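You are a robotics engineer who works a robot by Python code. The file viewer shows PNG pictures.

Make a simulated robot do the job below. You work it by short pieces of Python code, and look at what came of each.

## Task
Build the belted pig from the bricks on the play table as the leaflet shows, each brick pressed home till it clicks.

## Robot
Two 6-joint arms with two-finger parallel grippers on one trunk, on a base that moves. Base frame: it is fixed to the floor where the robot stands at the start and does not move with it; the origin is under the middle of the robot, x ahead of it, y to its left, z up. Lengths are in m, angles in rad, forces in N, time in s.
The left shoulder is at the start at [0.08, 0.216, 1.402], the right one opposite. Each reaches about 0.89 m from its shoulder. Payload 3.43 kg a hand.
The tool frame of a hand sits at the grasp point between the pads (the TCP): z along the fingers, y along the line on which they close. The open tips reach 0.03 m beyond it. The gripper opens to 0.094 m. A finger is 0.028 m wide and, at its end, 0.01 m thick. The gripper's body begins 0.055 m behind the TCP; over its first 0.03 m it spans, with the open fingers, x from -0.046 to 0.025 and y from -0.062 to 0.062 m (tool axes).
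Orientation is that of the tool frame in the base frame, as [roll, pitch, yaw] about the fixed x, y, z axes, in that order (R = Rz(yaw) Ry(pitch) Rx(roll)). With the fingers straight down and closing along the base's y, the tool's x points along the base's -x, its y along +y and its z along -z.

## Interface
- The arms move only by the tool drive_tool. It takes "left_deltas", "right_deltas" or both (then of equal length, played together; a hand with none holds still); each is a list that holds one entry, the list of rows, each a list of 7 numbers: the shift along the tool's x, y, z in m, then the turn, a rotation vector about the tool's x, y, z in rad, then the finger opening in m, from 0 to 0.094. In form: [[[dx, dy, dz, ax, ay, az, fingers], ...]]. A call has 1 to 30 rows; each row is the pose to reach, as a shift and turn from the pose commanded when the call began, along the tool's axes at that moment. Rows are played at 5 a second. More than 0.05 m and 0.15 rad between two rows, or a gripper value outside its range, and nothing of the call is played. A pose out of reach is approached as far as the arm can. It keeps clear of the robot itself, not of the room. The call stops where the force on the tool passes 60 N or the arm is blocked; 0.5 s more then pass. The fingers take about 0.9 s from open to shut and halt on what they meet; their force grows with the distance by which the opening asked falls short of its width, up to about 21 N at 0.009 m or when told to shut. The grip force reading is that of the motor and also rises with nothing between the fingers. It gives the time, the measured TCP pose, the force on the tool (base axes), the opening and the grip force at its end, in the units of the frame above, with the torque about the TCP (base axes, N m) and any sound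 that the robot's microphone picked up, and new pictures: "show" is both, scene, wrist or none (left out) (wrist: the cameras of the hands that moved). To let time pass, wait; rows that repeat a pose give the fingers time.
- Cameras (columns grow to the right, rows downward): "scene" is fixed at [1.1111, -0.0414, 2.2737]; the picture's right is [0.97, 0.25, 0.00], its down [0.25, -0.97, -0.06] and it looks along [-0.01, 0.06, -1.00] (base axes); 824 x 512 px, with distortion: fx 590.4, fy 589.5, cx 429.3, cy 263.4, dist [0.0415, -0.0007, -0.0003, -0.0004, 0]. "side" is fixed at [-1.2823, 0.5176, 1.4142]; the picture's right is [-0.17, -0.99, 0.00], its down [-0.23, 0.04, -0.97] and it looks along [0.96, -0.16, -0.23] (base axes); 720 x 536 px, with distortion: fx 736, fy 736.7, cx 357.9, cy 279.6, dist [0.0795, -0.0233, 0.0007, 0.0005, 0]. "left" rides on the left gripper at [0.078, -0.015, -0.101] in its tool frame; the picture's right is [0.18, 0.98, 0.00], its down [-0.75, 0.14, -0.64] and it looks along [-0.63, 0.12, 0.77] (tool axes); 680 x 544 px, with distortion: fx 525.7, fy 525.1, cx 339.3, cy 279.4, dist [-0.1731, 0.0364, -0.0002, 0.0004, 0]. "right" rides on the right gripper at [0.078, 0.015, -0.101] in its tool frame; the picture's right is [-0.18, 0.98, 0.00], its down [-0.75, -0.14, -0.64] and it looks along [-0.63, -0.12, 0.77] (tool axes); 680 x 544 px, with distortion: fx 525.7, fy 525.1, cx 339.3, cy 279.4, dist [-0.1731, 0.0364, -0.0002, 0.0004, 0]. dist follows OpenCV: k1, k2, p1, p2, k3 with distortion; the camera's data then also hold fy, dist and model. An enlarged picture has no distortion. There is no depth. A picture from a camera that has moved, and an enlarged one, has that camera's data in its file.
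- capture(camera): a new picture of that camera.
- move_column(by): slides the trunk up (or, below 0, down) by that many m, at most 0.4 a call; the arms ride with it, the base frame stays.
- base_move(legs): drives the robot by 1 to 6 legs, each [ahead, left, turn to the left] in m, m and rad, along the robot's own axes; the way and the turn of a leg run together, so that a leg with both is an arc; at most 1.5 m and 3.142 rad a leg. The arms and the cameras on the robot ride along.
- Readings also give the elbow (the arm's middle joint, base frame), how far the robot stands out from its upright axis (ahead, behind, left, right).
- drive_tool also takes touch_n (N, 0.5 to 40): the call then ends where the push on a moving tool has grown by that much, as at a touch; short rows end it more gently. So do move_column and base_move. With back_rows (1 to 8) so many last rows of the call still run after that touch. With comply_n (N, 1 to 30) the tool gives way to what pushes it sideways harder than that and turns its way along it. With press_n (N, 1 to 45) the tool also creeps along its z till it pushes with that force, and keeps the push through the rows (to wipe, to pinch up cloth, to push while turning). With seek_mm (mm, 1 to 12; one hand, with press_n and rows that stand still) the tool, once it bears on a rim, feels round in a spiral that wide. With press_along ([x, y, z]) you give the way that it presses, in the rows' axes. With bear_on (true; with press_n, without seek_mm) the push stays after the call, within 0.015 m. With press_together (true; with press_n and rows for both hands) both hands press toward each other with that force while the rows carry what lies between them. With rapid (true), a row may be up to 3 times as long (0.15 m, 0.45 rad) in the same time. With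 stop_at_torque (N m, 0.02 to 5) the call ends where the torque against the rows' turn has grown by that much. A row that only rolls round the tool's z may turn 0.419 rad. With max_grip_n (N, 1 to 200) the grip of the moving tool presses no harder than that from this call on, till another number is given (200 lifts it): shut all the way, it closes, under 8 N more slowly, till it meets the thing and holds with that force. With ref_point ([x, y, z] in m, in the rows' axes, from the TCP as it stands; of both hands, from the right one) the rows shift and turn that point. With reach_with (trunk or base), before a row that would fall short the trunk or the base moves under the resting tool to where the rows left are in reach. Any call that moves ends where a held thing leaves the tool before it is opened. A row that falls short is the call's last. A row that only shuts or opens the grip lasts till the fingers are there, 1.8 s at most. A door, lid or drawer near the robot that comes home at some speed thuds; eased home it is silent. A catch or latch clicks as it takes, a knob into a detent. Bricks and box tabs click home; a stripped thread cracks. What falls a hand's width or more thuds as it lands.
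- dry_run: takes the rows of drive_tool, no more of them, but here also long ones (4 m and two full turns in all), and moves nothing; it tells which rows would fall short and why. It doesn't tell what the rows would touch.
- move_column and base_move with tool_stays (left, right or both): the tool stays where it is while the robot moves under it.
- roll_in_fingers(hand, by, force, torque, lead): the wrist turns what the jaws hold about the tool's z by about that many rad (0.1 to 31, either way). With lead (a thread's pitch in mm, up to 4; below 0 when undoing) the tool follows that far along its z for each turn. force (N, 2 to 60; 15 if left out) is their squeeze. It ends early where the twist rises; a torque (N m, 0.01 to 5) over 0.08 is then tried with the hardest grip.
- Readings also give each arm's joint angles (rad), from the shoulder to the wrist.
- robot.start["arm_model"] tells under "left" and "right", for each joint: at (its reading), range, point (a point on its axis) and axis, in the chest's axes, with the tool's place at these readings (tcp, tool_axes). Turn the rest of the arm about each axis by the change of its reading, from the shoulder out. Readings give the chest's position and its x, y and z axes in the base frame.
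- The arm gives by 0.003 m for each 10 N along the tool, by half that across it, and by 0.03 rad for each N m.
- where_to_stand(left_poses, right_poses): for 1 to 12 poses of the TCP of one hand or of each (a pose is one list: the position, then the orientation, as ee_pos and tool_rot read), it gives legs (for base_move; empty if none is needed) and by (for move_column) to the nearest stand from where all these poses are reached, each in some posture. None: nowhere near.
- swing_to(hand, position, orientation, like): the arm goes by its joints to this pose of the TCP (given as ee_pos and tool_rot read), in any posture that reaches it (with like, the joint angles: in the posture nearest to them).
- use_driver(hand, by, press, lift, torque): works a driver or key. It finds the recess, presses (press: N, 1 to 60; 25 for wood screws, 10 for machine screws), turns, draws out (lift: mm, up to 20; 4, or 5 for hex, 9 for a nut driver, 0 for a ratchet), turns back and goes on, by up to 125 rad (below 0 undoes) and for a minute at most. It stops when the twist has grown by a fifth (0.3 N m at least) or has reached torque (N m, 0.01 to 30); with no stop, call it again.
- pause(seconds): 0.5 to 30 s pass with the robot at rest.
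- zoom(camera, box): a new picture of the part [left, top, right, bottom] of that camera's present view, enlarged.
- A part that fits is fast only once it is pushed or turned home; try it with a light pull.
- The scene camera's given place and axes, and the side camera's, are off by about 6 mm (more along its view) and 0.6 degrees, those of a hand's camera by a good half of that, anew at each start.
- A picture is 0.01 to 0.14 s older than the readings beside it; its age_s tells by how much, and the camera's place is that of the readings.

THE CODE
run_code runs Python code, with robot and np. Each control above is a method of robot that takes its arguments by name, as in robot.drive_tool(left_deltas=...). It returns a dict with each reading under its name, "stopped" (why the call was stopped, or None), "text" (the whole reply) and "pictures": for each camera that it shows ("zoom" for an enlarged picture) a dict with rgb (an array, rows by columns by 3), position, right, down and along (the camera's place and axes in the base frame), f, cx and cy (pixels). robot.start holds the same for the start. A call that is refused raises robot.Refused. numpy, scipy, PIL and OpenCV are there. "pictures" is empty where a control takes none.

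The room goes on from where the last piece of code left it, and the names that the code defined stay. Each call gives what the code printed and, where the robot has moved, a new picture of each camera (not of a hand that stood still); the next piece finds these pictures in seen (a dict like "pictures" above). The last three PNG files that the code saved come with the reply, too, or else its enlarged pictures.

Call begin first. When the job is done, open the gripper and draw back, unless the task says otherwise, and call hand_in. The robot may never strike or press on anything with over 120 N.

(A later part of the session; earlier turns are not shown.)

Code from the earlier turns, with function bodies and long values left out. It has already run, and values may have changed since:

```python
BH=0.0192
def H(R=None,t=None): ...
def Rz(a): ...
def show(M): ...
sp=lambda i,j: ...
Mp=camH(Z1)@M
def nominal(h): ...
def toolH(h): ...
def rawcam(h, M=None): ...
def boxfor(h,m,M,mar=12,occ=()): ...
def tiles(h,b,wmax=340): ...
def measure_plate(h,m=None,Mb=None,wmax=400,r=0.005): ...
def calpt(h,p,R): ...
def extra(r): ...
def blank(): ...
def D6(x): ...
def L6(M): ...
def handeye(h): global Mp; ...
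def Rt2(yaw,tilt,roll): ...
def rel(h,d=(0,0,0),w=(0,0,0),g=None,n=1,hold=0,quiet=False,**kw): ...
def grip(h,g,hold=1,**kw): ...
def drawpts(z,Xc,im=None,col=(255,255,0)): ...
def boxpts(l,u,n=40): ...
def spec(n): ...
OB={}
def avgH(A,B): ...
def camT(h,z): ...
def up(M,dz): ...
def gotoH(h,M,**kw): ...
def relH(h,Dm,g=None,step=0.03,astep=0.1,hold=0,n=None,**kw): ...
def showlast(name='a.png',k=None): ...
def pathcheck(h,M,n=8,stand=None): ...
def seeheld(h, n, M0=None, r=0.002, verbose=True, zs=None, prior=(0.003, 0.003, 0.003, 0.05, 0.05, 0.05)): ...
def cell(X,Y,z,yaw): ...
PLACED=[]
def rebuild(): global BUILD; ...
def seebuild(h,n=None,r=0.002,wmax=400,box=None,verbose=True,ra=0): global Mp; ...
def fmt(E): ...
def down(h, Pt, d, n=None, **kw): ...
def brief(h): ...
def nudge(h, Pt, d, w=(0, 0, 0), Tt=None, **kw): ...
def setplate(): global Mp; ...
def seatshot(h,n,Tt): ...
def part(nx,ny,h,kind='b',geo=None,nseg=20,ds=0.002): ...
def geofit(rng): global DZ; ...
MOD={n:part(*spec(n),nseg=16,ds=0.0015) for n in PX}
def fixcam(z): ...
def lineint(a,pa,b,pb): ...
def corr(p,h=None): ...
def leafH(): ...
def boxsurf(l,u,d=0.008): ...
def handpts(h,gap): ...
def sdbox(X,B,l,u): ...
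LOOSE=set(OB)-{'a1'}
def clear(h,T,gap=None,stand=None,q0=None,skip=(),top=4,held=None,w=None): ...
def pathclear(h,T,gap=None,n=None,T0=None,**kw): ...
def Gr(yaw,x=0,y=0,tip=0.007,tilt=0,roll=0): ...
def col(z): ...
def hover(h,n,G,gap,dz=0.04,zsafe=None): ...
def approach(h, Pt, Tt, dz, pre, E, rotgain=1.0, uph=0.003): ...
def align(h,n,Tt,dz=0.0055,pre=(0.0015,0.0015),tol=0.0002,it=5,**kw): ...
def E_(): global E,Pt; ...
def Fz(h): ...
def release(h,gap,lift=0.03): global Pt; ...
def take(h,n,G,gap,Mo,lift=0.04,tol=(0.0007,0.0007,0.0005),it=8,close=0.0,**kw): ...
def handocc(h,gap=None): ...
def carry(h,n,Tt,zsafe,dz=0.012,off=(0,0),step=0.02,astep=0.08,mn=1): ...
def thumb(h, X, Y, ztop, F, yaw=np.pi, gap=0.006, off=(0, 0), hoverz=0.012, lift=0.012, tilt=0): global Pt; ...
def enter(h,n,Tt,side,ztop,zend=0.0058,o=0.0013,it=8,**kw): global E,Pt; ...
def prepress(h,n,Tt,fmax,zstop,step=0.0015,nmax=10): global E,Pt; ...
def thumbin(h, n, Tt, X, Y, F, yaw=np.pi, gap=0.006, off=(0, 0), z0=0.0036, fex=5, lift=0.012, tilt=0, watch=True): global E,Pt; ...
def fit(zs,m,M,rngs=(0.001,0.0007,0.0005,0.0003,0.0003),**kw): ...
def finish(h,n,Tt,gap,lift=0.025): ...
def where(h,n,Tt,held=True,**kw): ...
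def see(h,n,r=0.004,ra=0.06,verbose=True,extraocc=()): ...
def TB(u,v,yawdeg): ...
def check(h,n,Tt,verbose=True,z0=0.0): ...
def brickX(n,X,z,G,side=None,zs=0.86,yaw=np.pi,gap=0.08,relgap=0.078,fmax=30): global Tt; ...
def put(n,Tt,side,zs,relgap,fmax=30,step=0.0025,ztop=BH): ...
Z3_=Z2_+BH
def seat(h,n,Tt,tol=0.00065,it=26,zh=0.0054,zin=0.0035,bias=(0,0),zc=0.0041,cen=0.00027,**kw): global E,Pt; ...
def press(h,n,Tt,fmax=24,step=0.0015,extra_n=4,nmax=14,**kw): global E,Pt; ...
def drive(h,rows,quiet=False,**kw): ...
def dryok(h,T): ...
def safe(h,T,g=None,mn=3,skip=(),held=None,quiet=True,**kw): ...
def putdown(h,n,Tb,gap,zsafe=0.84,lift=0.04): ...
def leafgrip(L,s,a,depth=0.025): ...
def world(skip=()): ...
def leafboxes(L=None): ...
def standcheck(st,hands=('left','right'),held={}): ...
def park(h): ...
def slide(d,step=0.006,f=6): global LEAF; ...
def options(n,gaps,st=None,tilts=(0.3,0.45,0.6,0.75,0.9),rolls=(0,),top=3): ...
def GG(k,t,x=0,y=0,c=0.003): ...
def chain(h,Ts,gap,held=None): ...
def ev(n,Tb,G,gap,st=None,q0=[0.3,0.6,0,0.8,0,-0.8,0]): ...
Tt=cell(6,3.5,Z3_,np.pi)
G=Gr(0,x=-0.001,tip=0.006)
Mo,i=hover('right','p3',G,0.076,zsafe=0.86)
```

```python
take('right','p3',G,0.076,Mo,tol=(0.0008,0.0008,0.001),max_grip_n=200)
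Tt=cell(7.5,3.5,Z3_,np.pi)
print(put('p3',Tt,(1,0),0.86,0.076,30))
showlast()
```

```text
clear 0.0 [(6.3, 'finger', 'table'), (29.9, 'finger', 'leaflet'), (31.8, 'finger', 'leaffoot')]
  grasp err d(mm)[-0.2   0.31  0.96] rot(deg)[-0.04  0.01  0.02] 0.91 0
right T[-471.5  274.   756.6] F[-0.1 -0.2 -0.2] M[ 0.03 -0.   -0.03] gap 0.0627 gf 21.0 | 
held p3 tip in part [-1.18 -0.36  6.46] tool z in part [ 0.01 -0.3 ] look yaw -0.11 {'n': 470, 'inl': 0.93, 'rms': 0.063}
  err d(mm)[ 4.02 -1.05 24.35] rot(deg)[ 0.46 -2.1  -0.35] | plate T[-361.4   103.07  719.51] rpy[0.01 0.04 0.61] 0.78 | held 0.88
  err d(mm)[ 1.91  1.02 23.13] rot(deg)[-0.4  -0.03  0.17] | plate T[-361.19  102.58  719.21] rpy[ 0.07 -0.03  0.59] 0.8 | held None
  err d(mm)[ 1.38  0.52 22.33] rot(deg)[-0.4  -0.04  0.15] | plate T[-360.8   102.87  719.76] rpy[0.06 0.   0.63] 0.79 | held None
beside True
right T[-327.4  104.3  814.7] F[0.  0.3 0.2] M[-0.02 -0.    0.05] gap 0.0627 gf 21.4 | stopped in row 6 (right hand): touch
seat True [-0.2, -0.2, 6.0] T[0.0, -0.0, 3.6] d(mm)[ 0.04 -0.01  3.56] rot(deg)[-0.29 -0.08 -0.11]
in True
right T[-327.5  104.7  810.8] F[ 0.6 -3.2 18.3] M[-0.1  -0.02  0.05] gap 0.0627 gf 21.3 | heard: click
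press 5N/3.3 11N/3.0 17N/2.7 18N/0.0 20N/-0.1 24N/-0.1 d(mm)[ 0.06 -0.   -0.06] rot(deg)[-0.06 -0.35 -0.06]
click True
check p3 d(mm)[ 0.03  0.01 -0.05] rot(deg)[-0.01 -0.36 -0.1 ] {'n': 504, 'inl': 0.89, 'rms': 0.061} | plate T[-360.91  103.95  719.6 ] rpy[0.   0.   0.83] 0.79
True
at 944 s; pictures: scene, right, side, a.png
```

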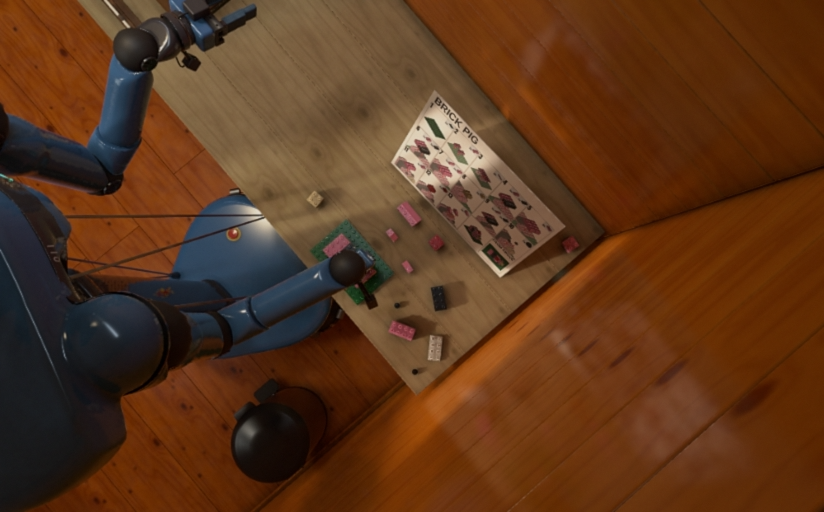

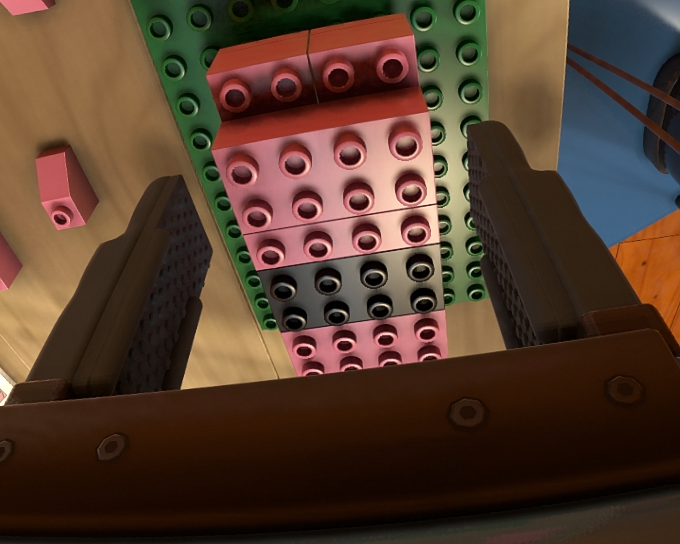

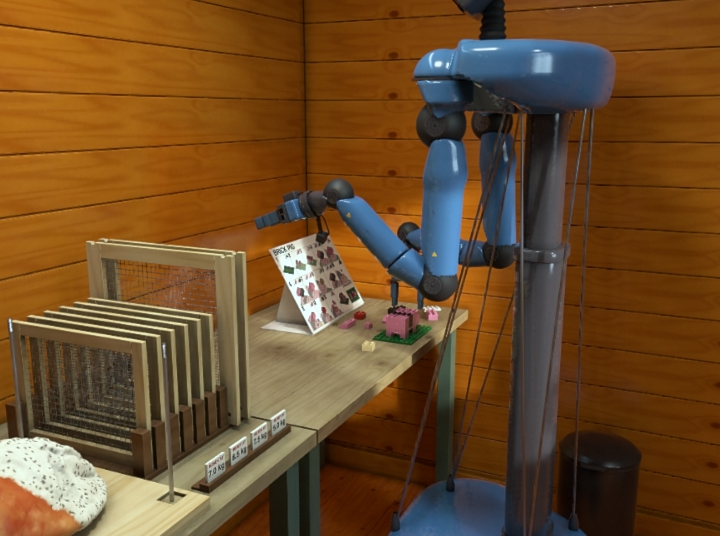

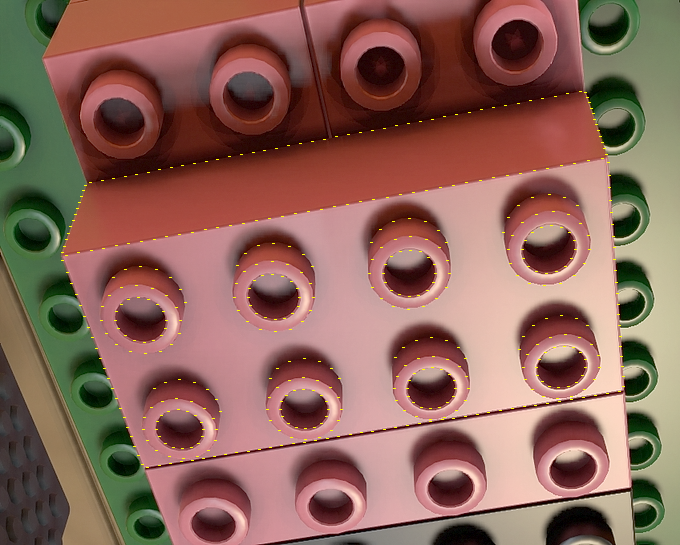

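```python
Z4_=Z3_+BH;Z5_=Z4_+BH
OB['tan']=OB['tan']@H(Rz(np.pi/2),[0,0,0])
G=Gr(0,x=-0.0005,tip=0.007)
print(ev('tan',OB['tan'],G,0.05))
Mo,i=hover('right','tan',G,0.05,zsafe=0.86)
showlast()
```

```text
(0.0, [-0.49, -0.03, 1.55, 0.0, -1.52, -1.25], [(58.8, 'cam', 'pigstuds-p2'), (60.7, 'cam', 'pig-p2')])
see tan T[-548.37  138.93  719.71] rpy[   0.      0.   -170.19] {'n': 284, 'inl': 0.88, 'rms': 0.067}
at 948 s; pictures: scene, right, side, a.png
```

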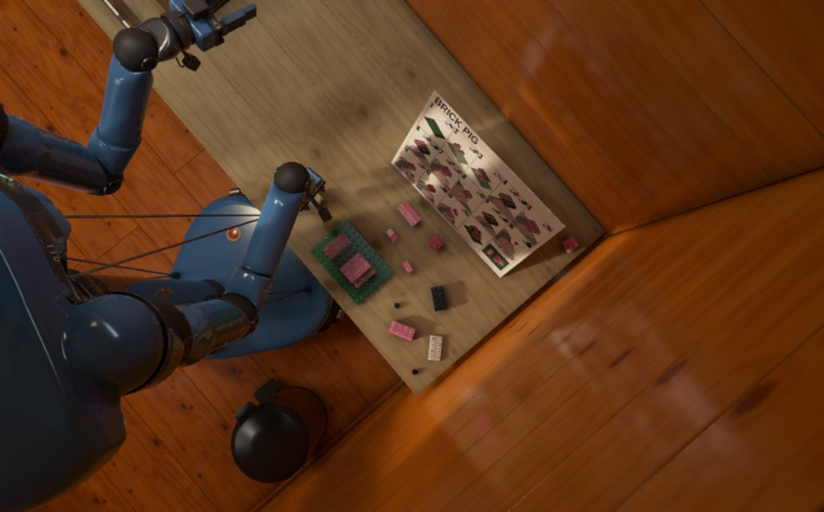

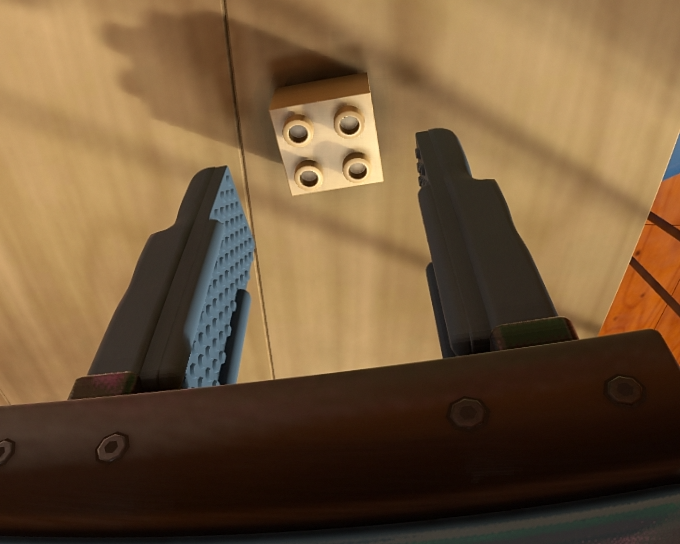

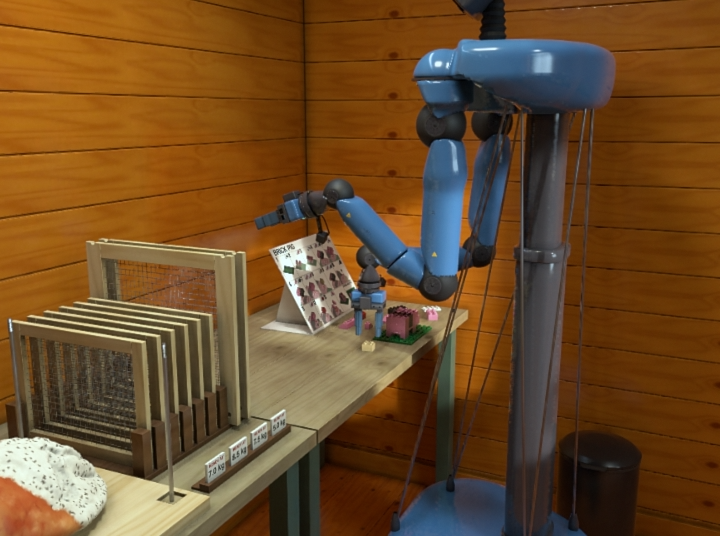

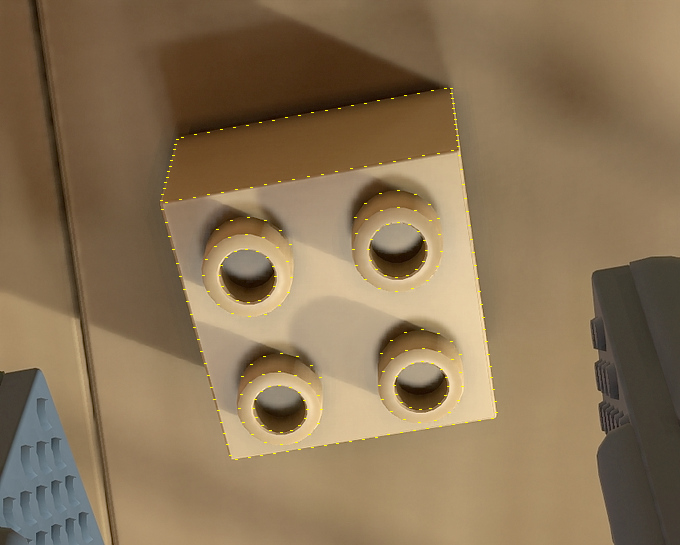

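```python
take('right','tan',G,0.05,Mo,tol=(0.0007,0.0008,0.001),max_grip_n=200)
Tt=cell(9.5,3.5,Z3_,np.pi);n='tan'
carry('right',n,Tt,0.86,dz=BH+0.007,off=np.array((1,0))*0.002);ok=enter('right',n,Tt,(1,0),BH,zend=0.0065);print('beside',ok)
if ok: ok=seat('right',n,Tt);print('in',ok)
showlast()
```

```text
clear 0.0 [(7.3, 'finger', 'table'), (58.6, 'cam', 'pigstuds-p2'), (60.5, 'cam', 'pig-p2')]
  grasp err d(mm)[ 0.07  0.5  -0.38] rot(deg)[ 0.23 -0.17 -0.18] 0.87 2
right T[-547.7  139.2  757.9] F[-0.2 -0.2  0.2] M[ 0.   -0.04  0.  ] gap 0.0305 gf 20.9 | 
held tan tip in part [-0.6  -0.3   6.87] tool z in part [0.18 0.12] look yaw -0.19 {'n': 223, 'inl': 0.92, 'rms': 0.06}
  err d(mm)[ 3.51  0.93 25.06] rot(deg)[ 0.01 -0.27 -0.51] | plate T[-360.78  103.4   719.76] rpy[-0.02  0.    0.79] 0.77 | held 0.86
  err d(mm)[ 0.78  0.16 21.78] rot(deg)[-0.39  0.16  0.02] | plate T[-361.31  104.19  719.59] rpy[-0.02 -0.15  0.76] 0.77 | held None
beside True
right T[-294.2  103.7  811.6] F[ 0.4 -0.8  0.2] M[-0.    0.04 -0.01] gap 0.0305 gf 20.5 | stopped in row 5 (right hand): touch
right T[-296.8  104.6  811.5] F[ 0.1  0.1 -0.2] M[ 0.02 -0.02  0.03] gap 0.0305 gf 21.3 | stopped in row 4 (right hand): touch
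seat True [0.6, -0.2, 6.5] T[1.6, -0.5, 4.1] [-0.0, -0.6, 4.9] T[0.2, -0.1, 3.1] d(mm)[ 0.15 -0.06  3.11] rot(deg)[-0.14  0.37  0.11]
in True
at 966 s; pictures: scene, right, side
```

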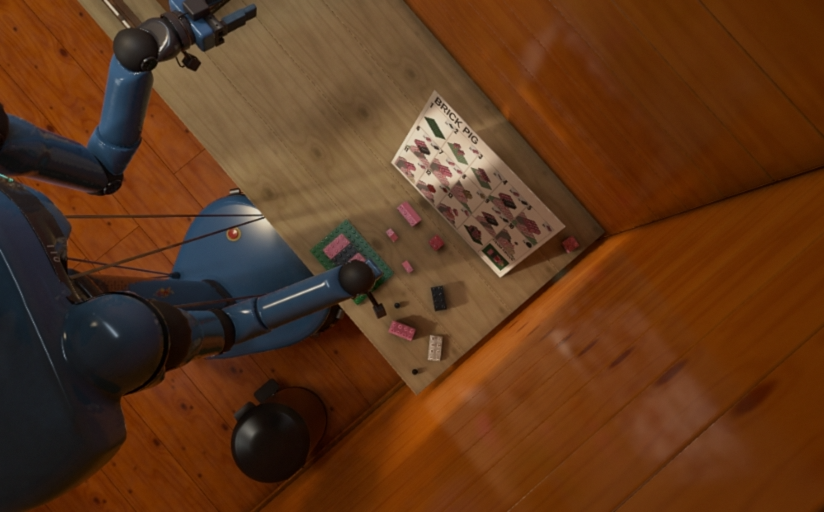

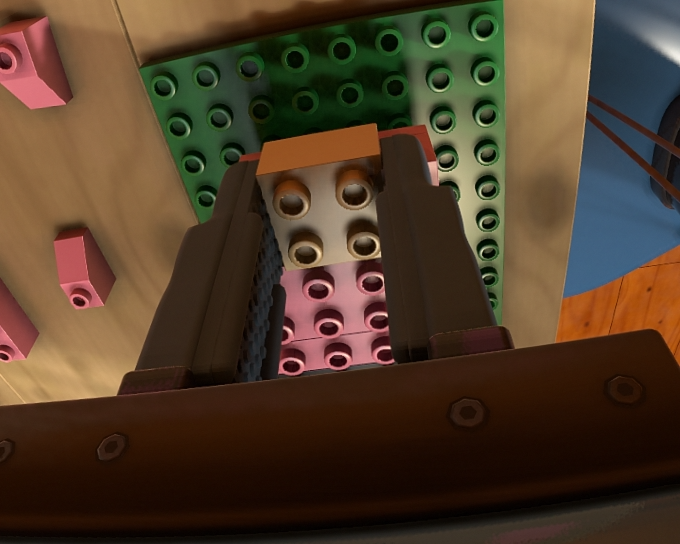

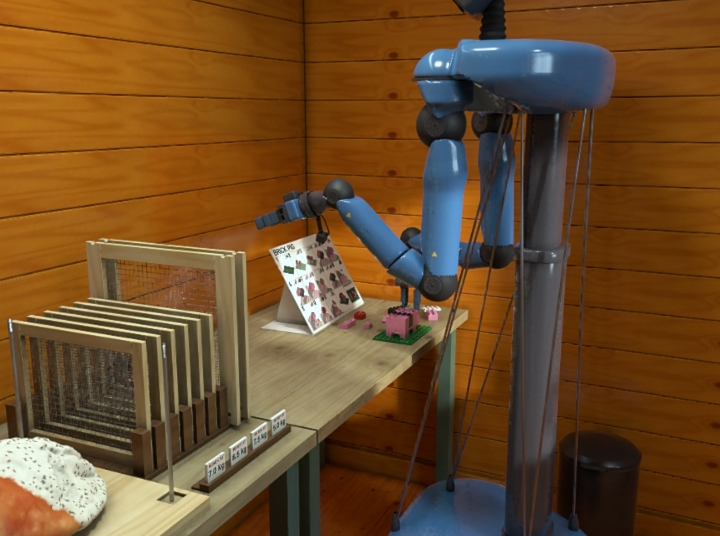

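```python
c=press('right',n,Tt,fmax=11,step=0.001,extra_n=2);print('click',c)
showlast()
```

```text
right T[-296.6  104.6  807.2] F[-1.6  0.1  5.2] M[0.05 0.08 0.  ] gap 0.0305 gf 21.2 | heard: click
press 1N/3.1 5N/2.5 4N/1.3 4N/0.9 5N/-0.1 5N/-0.1 10N/-0.1 d(mm)[ 0.15 -0.01 -0.1 ] rot(deg)[-0.12  0.3   0.1 ]
click True
at 974 s; pictures: scene, right, side
```

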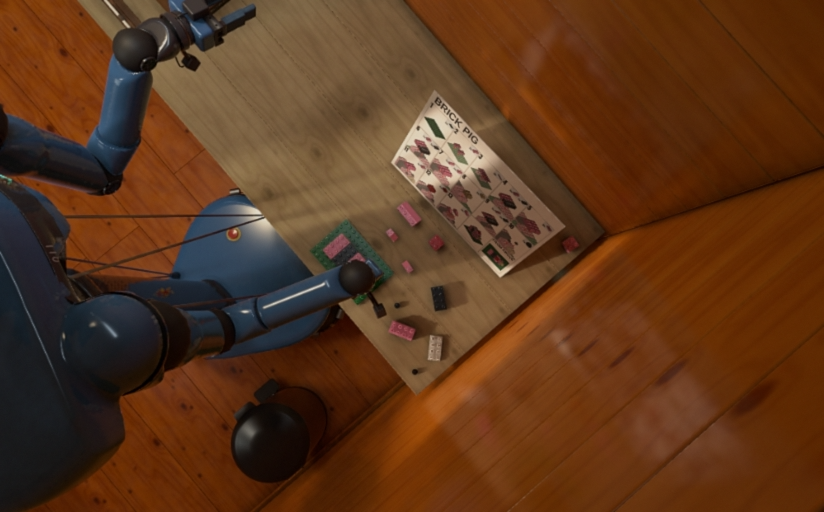

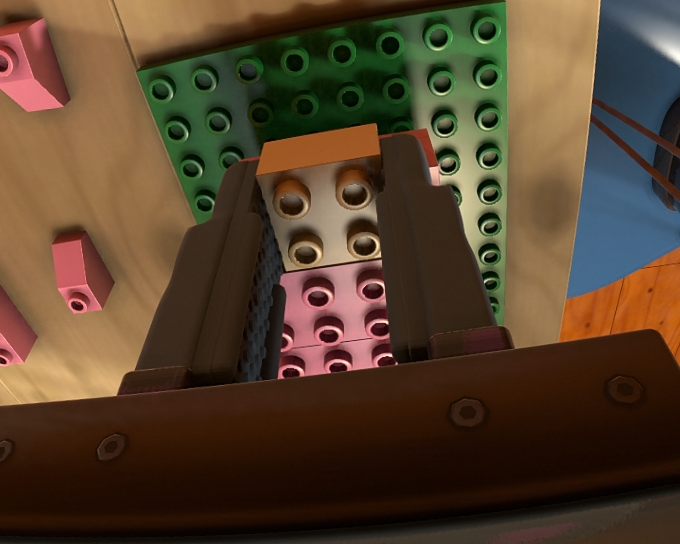

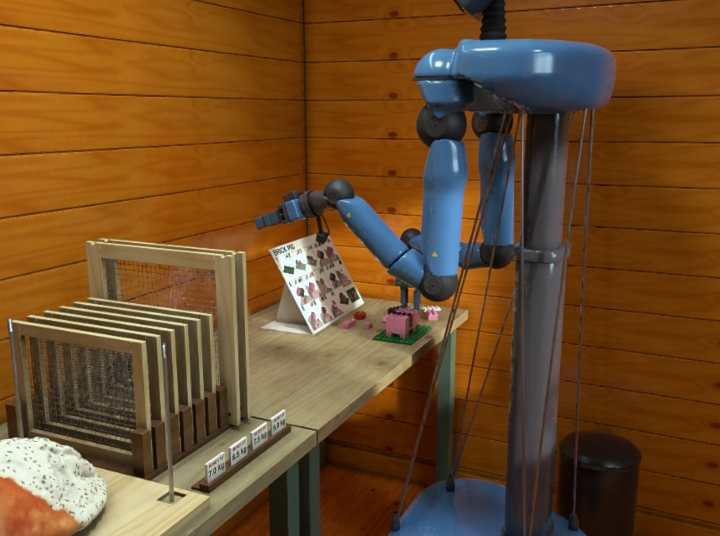

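```python
finish('right','tan',Tt,0.046)
showlast()
print(MOD['s24']['boxes'])
for G in [Gr(np.pi,x=0.001,tip=0.005),Gr(0,x=0.001,tip=0.005)]:
    print(ev('s24',OB['s24'],G,0.076))
    print(ev('s24',Mp@cell(2.5,3.5,Z4_,0),G,0.076))
```

```text
check tan d(mm)[ 0.16 -0.1   0.03] rot(deg)[-0.02  0.33 -0.  ] {'n': 284, 'inl': 0.89, 'rms': 0.064} | plate T[-361.11  104.44  719.6 ] rpy[0.   0.   0.84] 0.79
[(array([[1., 0., 0., 0.],
       [0., 1., 0., 0.],
       [0., 0., 1., 0.],
       [0., 0., 0., 1.]]), array([ 0.0001, -0.0318,  0.    ]), array([0.0158, 0.0318, 0.0192])), (array([[1., 0., 0., 0.],
       [0., 1., 0., 0.],
       [0., 0., 1., 0.],
       [0., 0., 0., 1.]]), array([-0.0078, -0.0318,  0.    ]), array([-0.0001,  0.0318,  0.0128])), (array([[1., 0., 0., 0.],
       [0., 1., 0., 0.],
       [0., 0., 1., 0.],
       [0., 0., 0., 1.]]), array([-0.0158, -0.0318,  0.    ]), array([-0.0001,  0.0318,  0.0064]))]
(0.0, [0.06, 0.35, 1.05, 0.0, -1.4, -0.06], [(33.1, 'finger', 'red'), (38.6, 'finger', 'leaflet')])
(0.0, [-0.07, -0.25, 1.97, 0.0, -1.72, -1.51], [(8.2, 'finger', 'pig-k2'), (8.2, 'finger', 'pig-p2')])
(0.013, [0.09, 0.35, 1.05, 0.03, -1.4, 3.0], [(19.6, 'cam', 'leaflet'), (31.6, 'cam', 'leafstand')])
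(0.0, [-0.07, -0.25, 1.97, 0.0, -1.72, 1.63], [(8.2, 'finger', 'pig-k2'), (8.2, 'finger', 'pig-p2')])
at 977 s; pictures: scene, right, side, a.png
```

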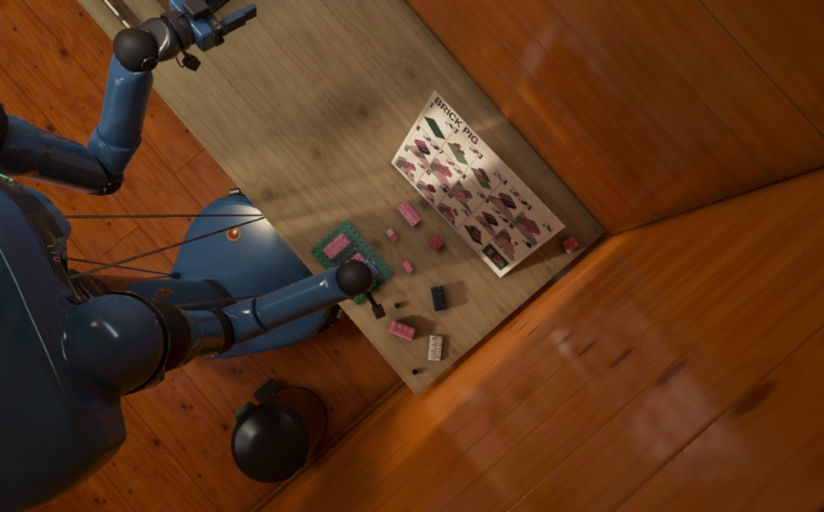

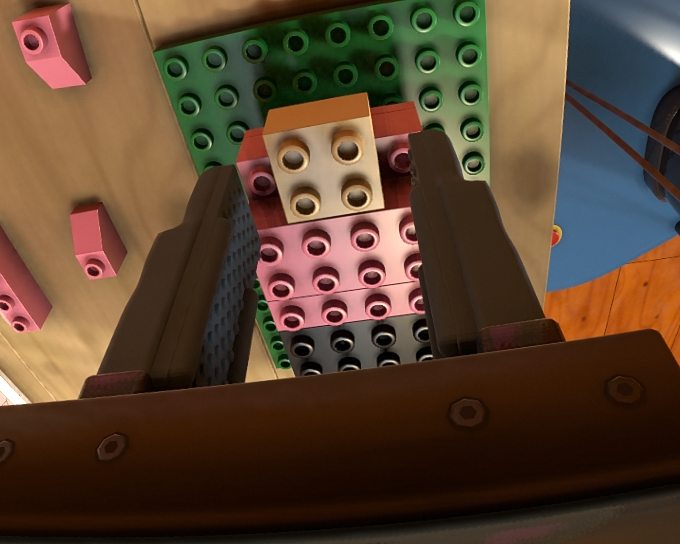

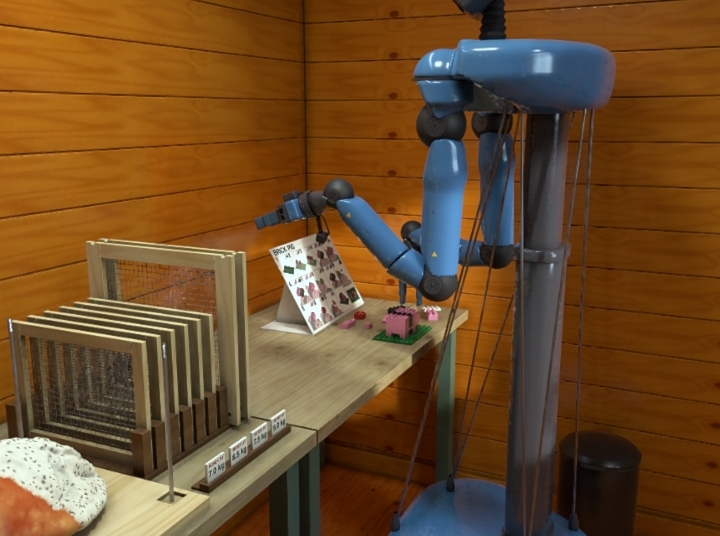

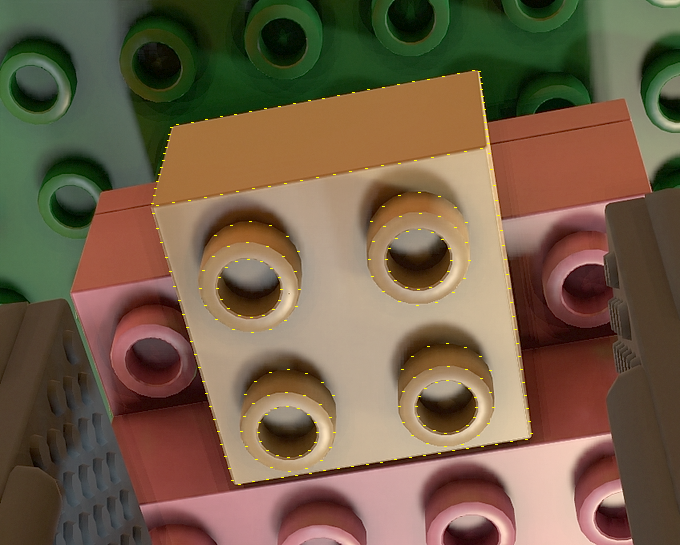

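```python
G=Gr(np.pi,x=0.0,tip=0.004)
Mo,i=hover('right','s24',G,0.076,zsafe=0.87)
showlast()
print([j['range'] for j in robot.start['arm_model']['right']['joints']] if 'joints' in robot.start['arm_model']['right'] else robot.start['arm_model']['right'])
```

```text
see s24 T[-359.7   301.02  720.15] rpy[  0.     0.   -90.79] {'n': 514, 'inl': 0.85, 'rms': 0.061}
{'at': [0.15865, 0.48101, 0.0, 1.33535, 0.0, -1.81636, -0.15865], 'range': [[-1.8675, 1.8675], [-1.15192, 2.16421], [0.0, 0.0], [0.03491, 2.56563], [-2.86234, 2.86234], [-2.00713, 2.00713], [-3.00197, 3.00197]], 'point': [[0.0796, -0.2156, 0.1021], [0.0796, -0.2156, 0.0002], [0.1293, -0.2236, -0.0961], [0.2777, -0.2473, -0.3039], [0.3839, -0.2643, -0.3151], [0.5907, -0.2974, -0.2625], [0.5907, -0.2974, -0.3325]], 'axis': [[0.0003, 0.0, -1.0], [-0.1579, -0.9874, 0.0], [0.0, 0.0, 0.0], [-0.1579, -0.9874, 0.0], [0.9578, -0.1532, 0.2433], [-0.158, -0.9874, 0.0], [0.0003, -0.0001, -1.0]], 'slides': [False, False, False, False, False, False, False], 'tcp': [0.5908, -0.2974, -0.4675], 'tool_axes': [[-1.0, 0.0001, -0.0003], [0.0001, 1.0, -0.0001], [0.0003, -0.0001, -1.0]]}
at 982 s; pictures: scene, right, side, a.png
```

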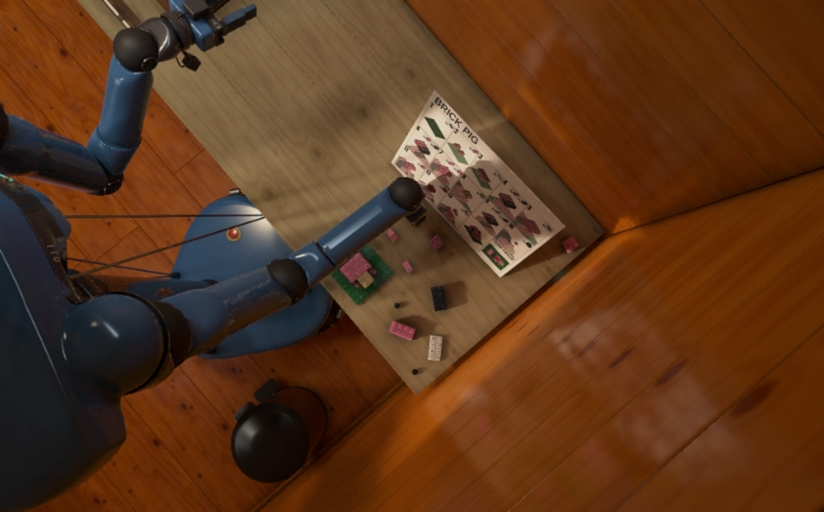

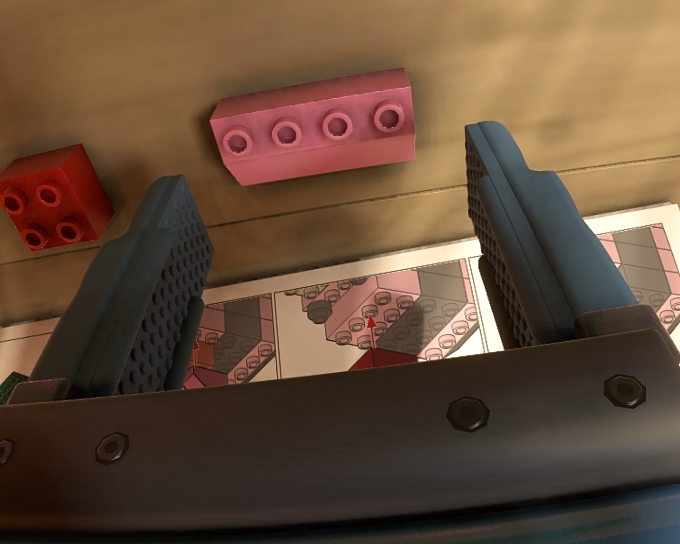

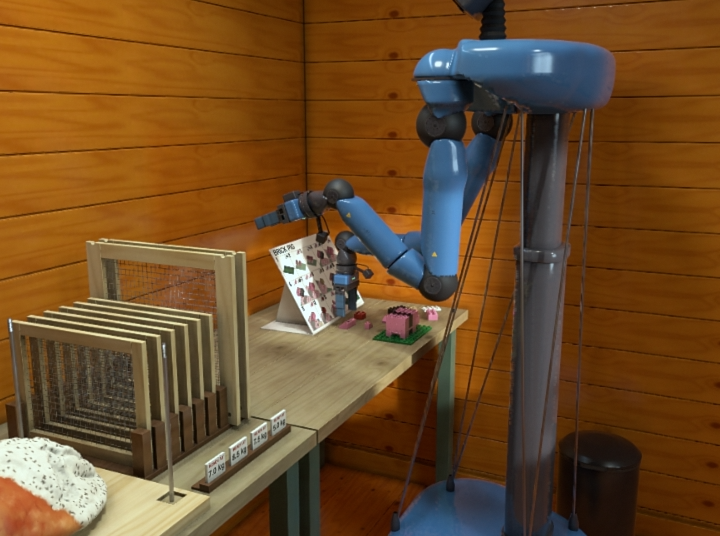

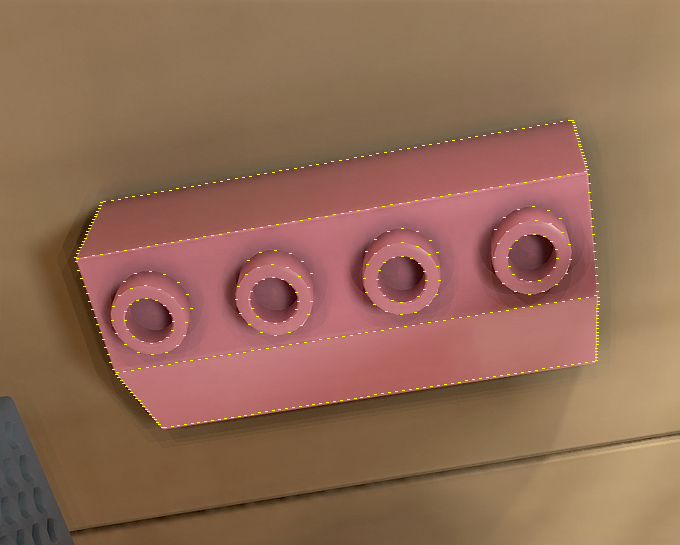

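```python
n='s24'
take('right',n,G,0.076,Mo,tol=(0.0008,0.0008,0.001),max_grip_n=200)
safe('right',up(toolH('right'),0.05),mn=-5,step=0.02)
col(1.41)
Tt=cell(2.5,3.5,Z4_,0)
carry('right',n,Tt,0.87)
ok=seat('right',n,Tt);print('in',ok)
showlast()
```

```text
clear 0.0 [(4.3, 'finger', 'table'), (32.0, 'finger', 'red'), (38.1, 'finger', 'leaflet')]
  grasp err d(mm)[ 0.55 -0.05 -0.57] rot(deg)[-0.18 -0.21  0.19] 0.89 0
right T[-361.4  302.3  753.7] F[-0. -0. -0.] M[-0.03 -0.02  0.03] gap 0.0628 gf 20.6 | 
held s24 tip in part [-0.28  0.4   2.28] tool z in part [0.84 0.28] look yaw 179.8 {'n': 453, 'inl': 0.9, 'rms': 0.068}
column 1.4077 None 
right T[-410.7  102.7  827.1] F[0.7 0.5 0.8] M[0.02 0.01 0.02] gap 0.0628 gf 21.1 | stopped in row 4 (right hand): touch
seat True [0.9, 2.5, 11.2] [0.3, -0.3, 7.5] [0.4, -0.1, 5.2] T[-0.3, -0.2, 4.0] T[-0.3, -0.2, 4.0] d(mm)[-0.26 -0.2   3.97] rot(deg)[ 0.32 -0.43  0.04]
in True
at 999 s; pictures: scene, right, left, side, a.png
```

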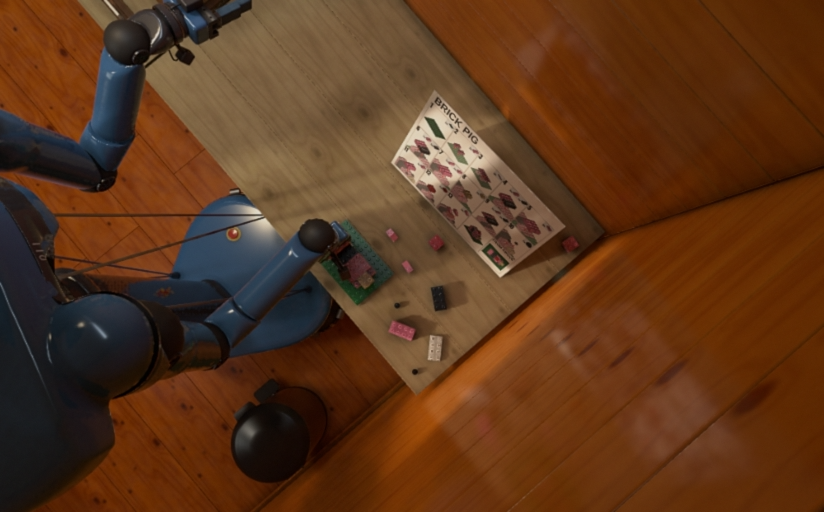

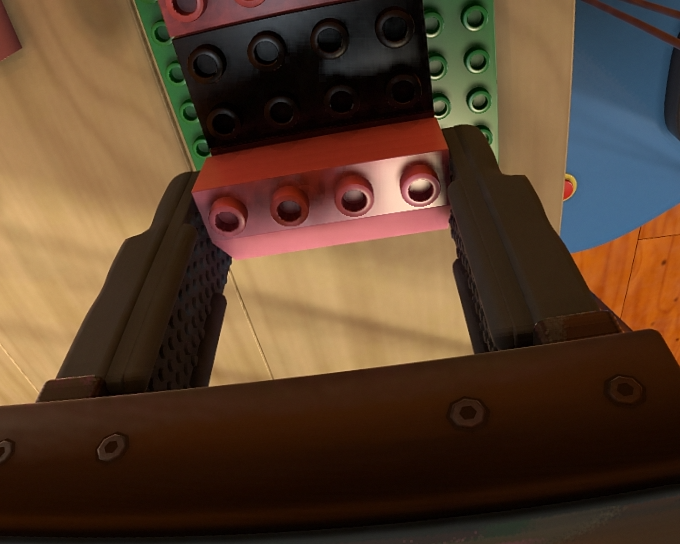

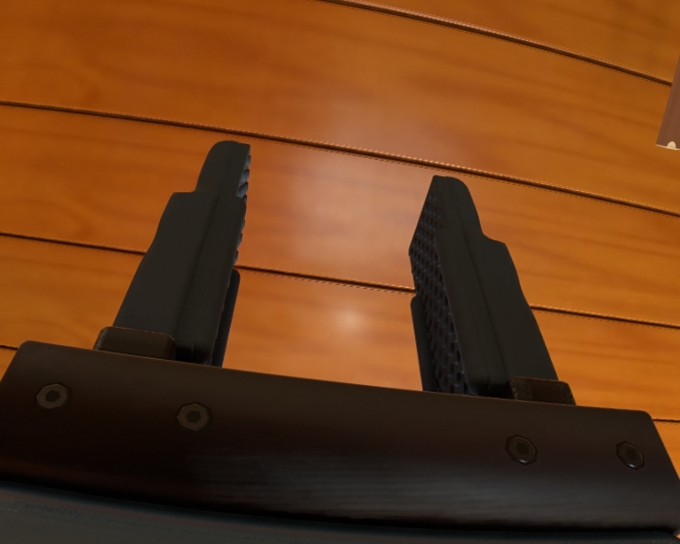

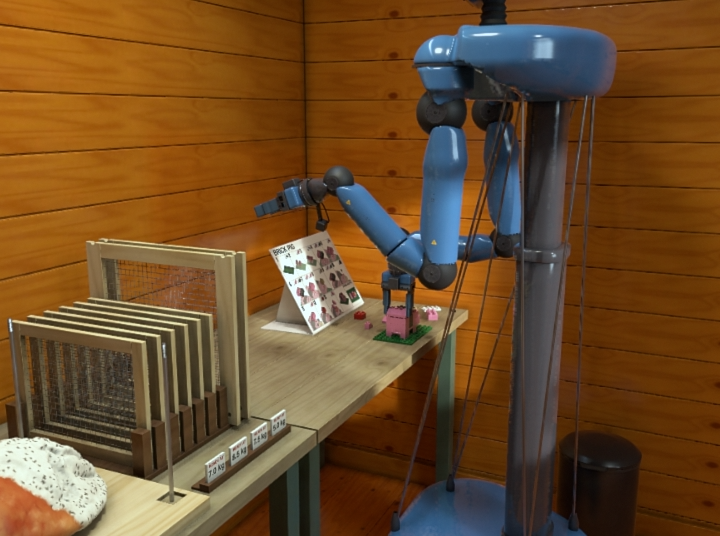

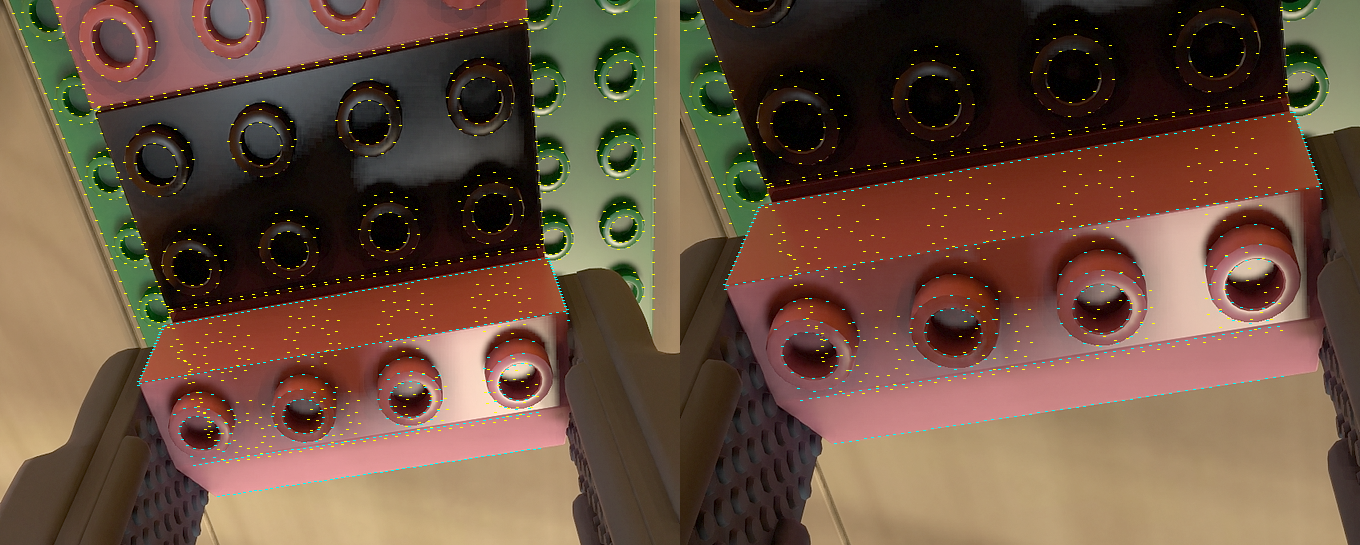

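```python
c=press('right',n,Tt,fmax=30,step=0.002);print('click',c)
if c: finish('right',n,Tt,0.076)
showlast()
```

```text
right T[-410.8  103.9  822.8] F[ 2.6 -3.6 26.2] M[-0.24 -0.01  0.06] gap 0.063 gf 21.0 | heard: click
press 5N/3.6 9N/3.5 16N/3.3 20N/2.8 20N/1.6 23N/0.8 26N/0.1 28N/0.4 29N/0.4 d(mm)[-0.23 -0.18  0.37] rot(deg)[-0.09  0.34  0.12]
click True
check s24 d(mm)[-0.36 -0.11  0.1 ] rot(deg)[ 0.04  0.34 -0.02] {'n': 515, 'inl': 0.79, 'rms': 0.061} | plate T[-361.04  103.29  719.6 ] rpy[0.   0.   0.63] 0.77
at 1013 s; pictures: scene, right, side, a.png
```

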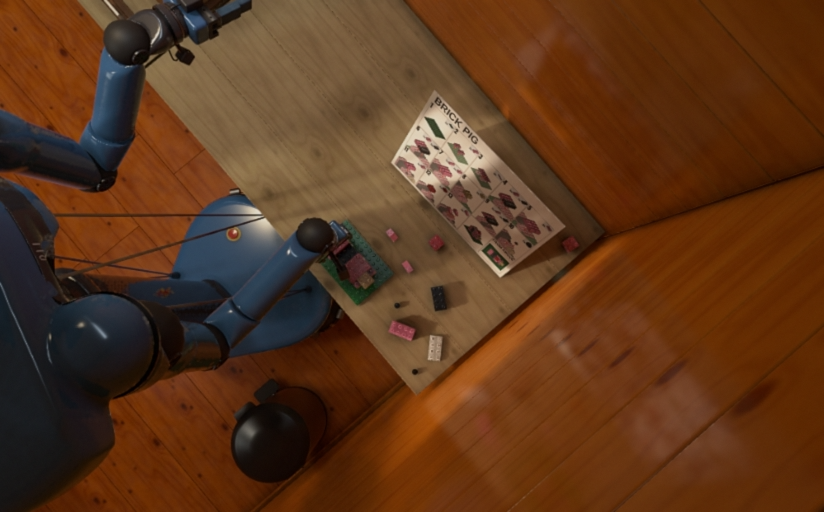

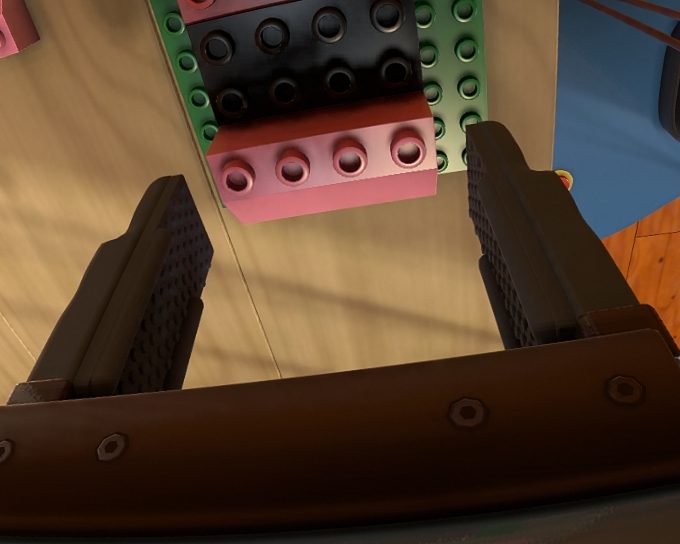

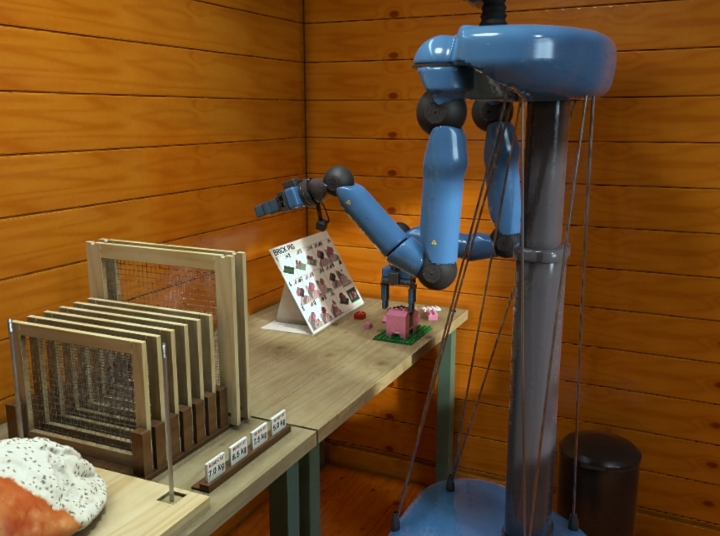

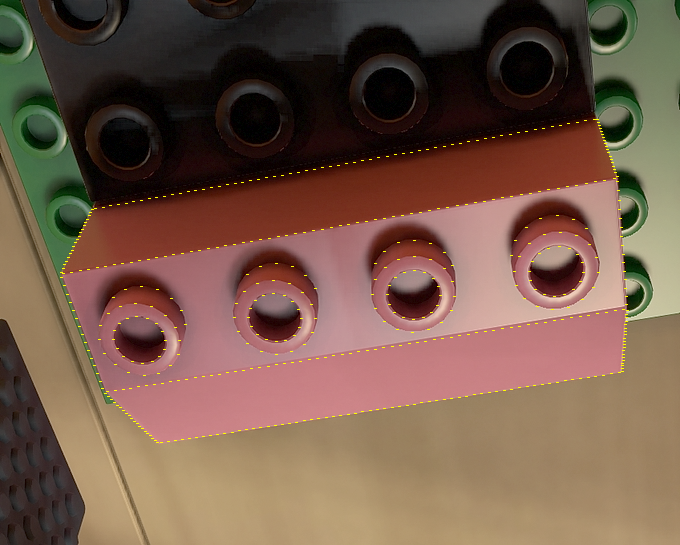

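```python
n='k3';G=Gr(np.pi,x=0.001,tip=0.006)
safe('right',up(toolH('right'),0.03),mn=-5)
col(1.38)
print(ev(n,OB[n],G,0.076));print(ev(n,Mp@cell(4.5,3.5,Z4_,0),G,0.076))
Mo,i=hover('right',n,G,0.076,zsafe=0.875)
showlast()
```

```text
column 1.3807 None 
(0.0, [0.59, 0.3, 1.12, -0.0, -1.42, -0.06], [(44.7, 'finger', 'white'), (45.6, 'finger', 's1')])
(0.0, [0.05, -0.25, 1.97, 0.0, -1.72, -1.63], [(7.0, 'finger', 'pig-s24'), (8.8, 'finger', 'pig-k2')])
see k3 T[-139.74  214.48  719.11] rpy[   0.      0.   -120.09] {'n': 503, 'inl': 0.86, 'rms': 0.051}
at 1020 s; pictures: scene, right, left, side, a.png
```

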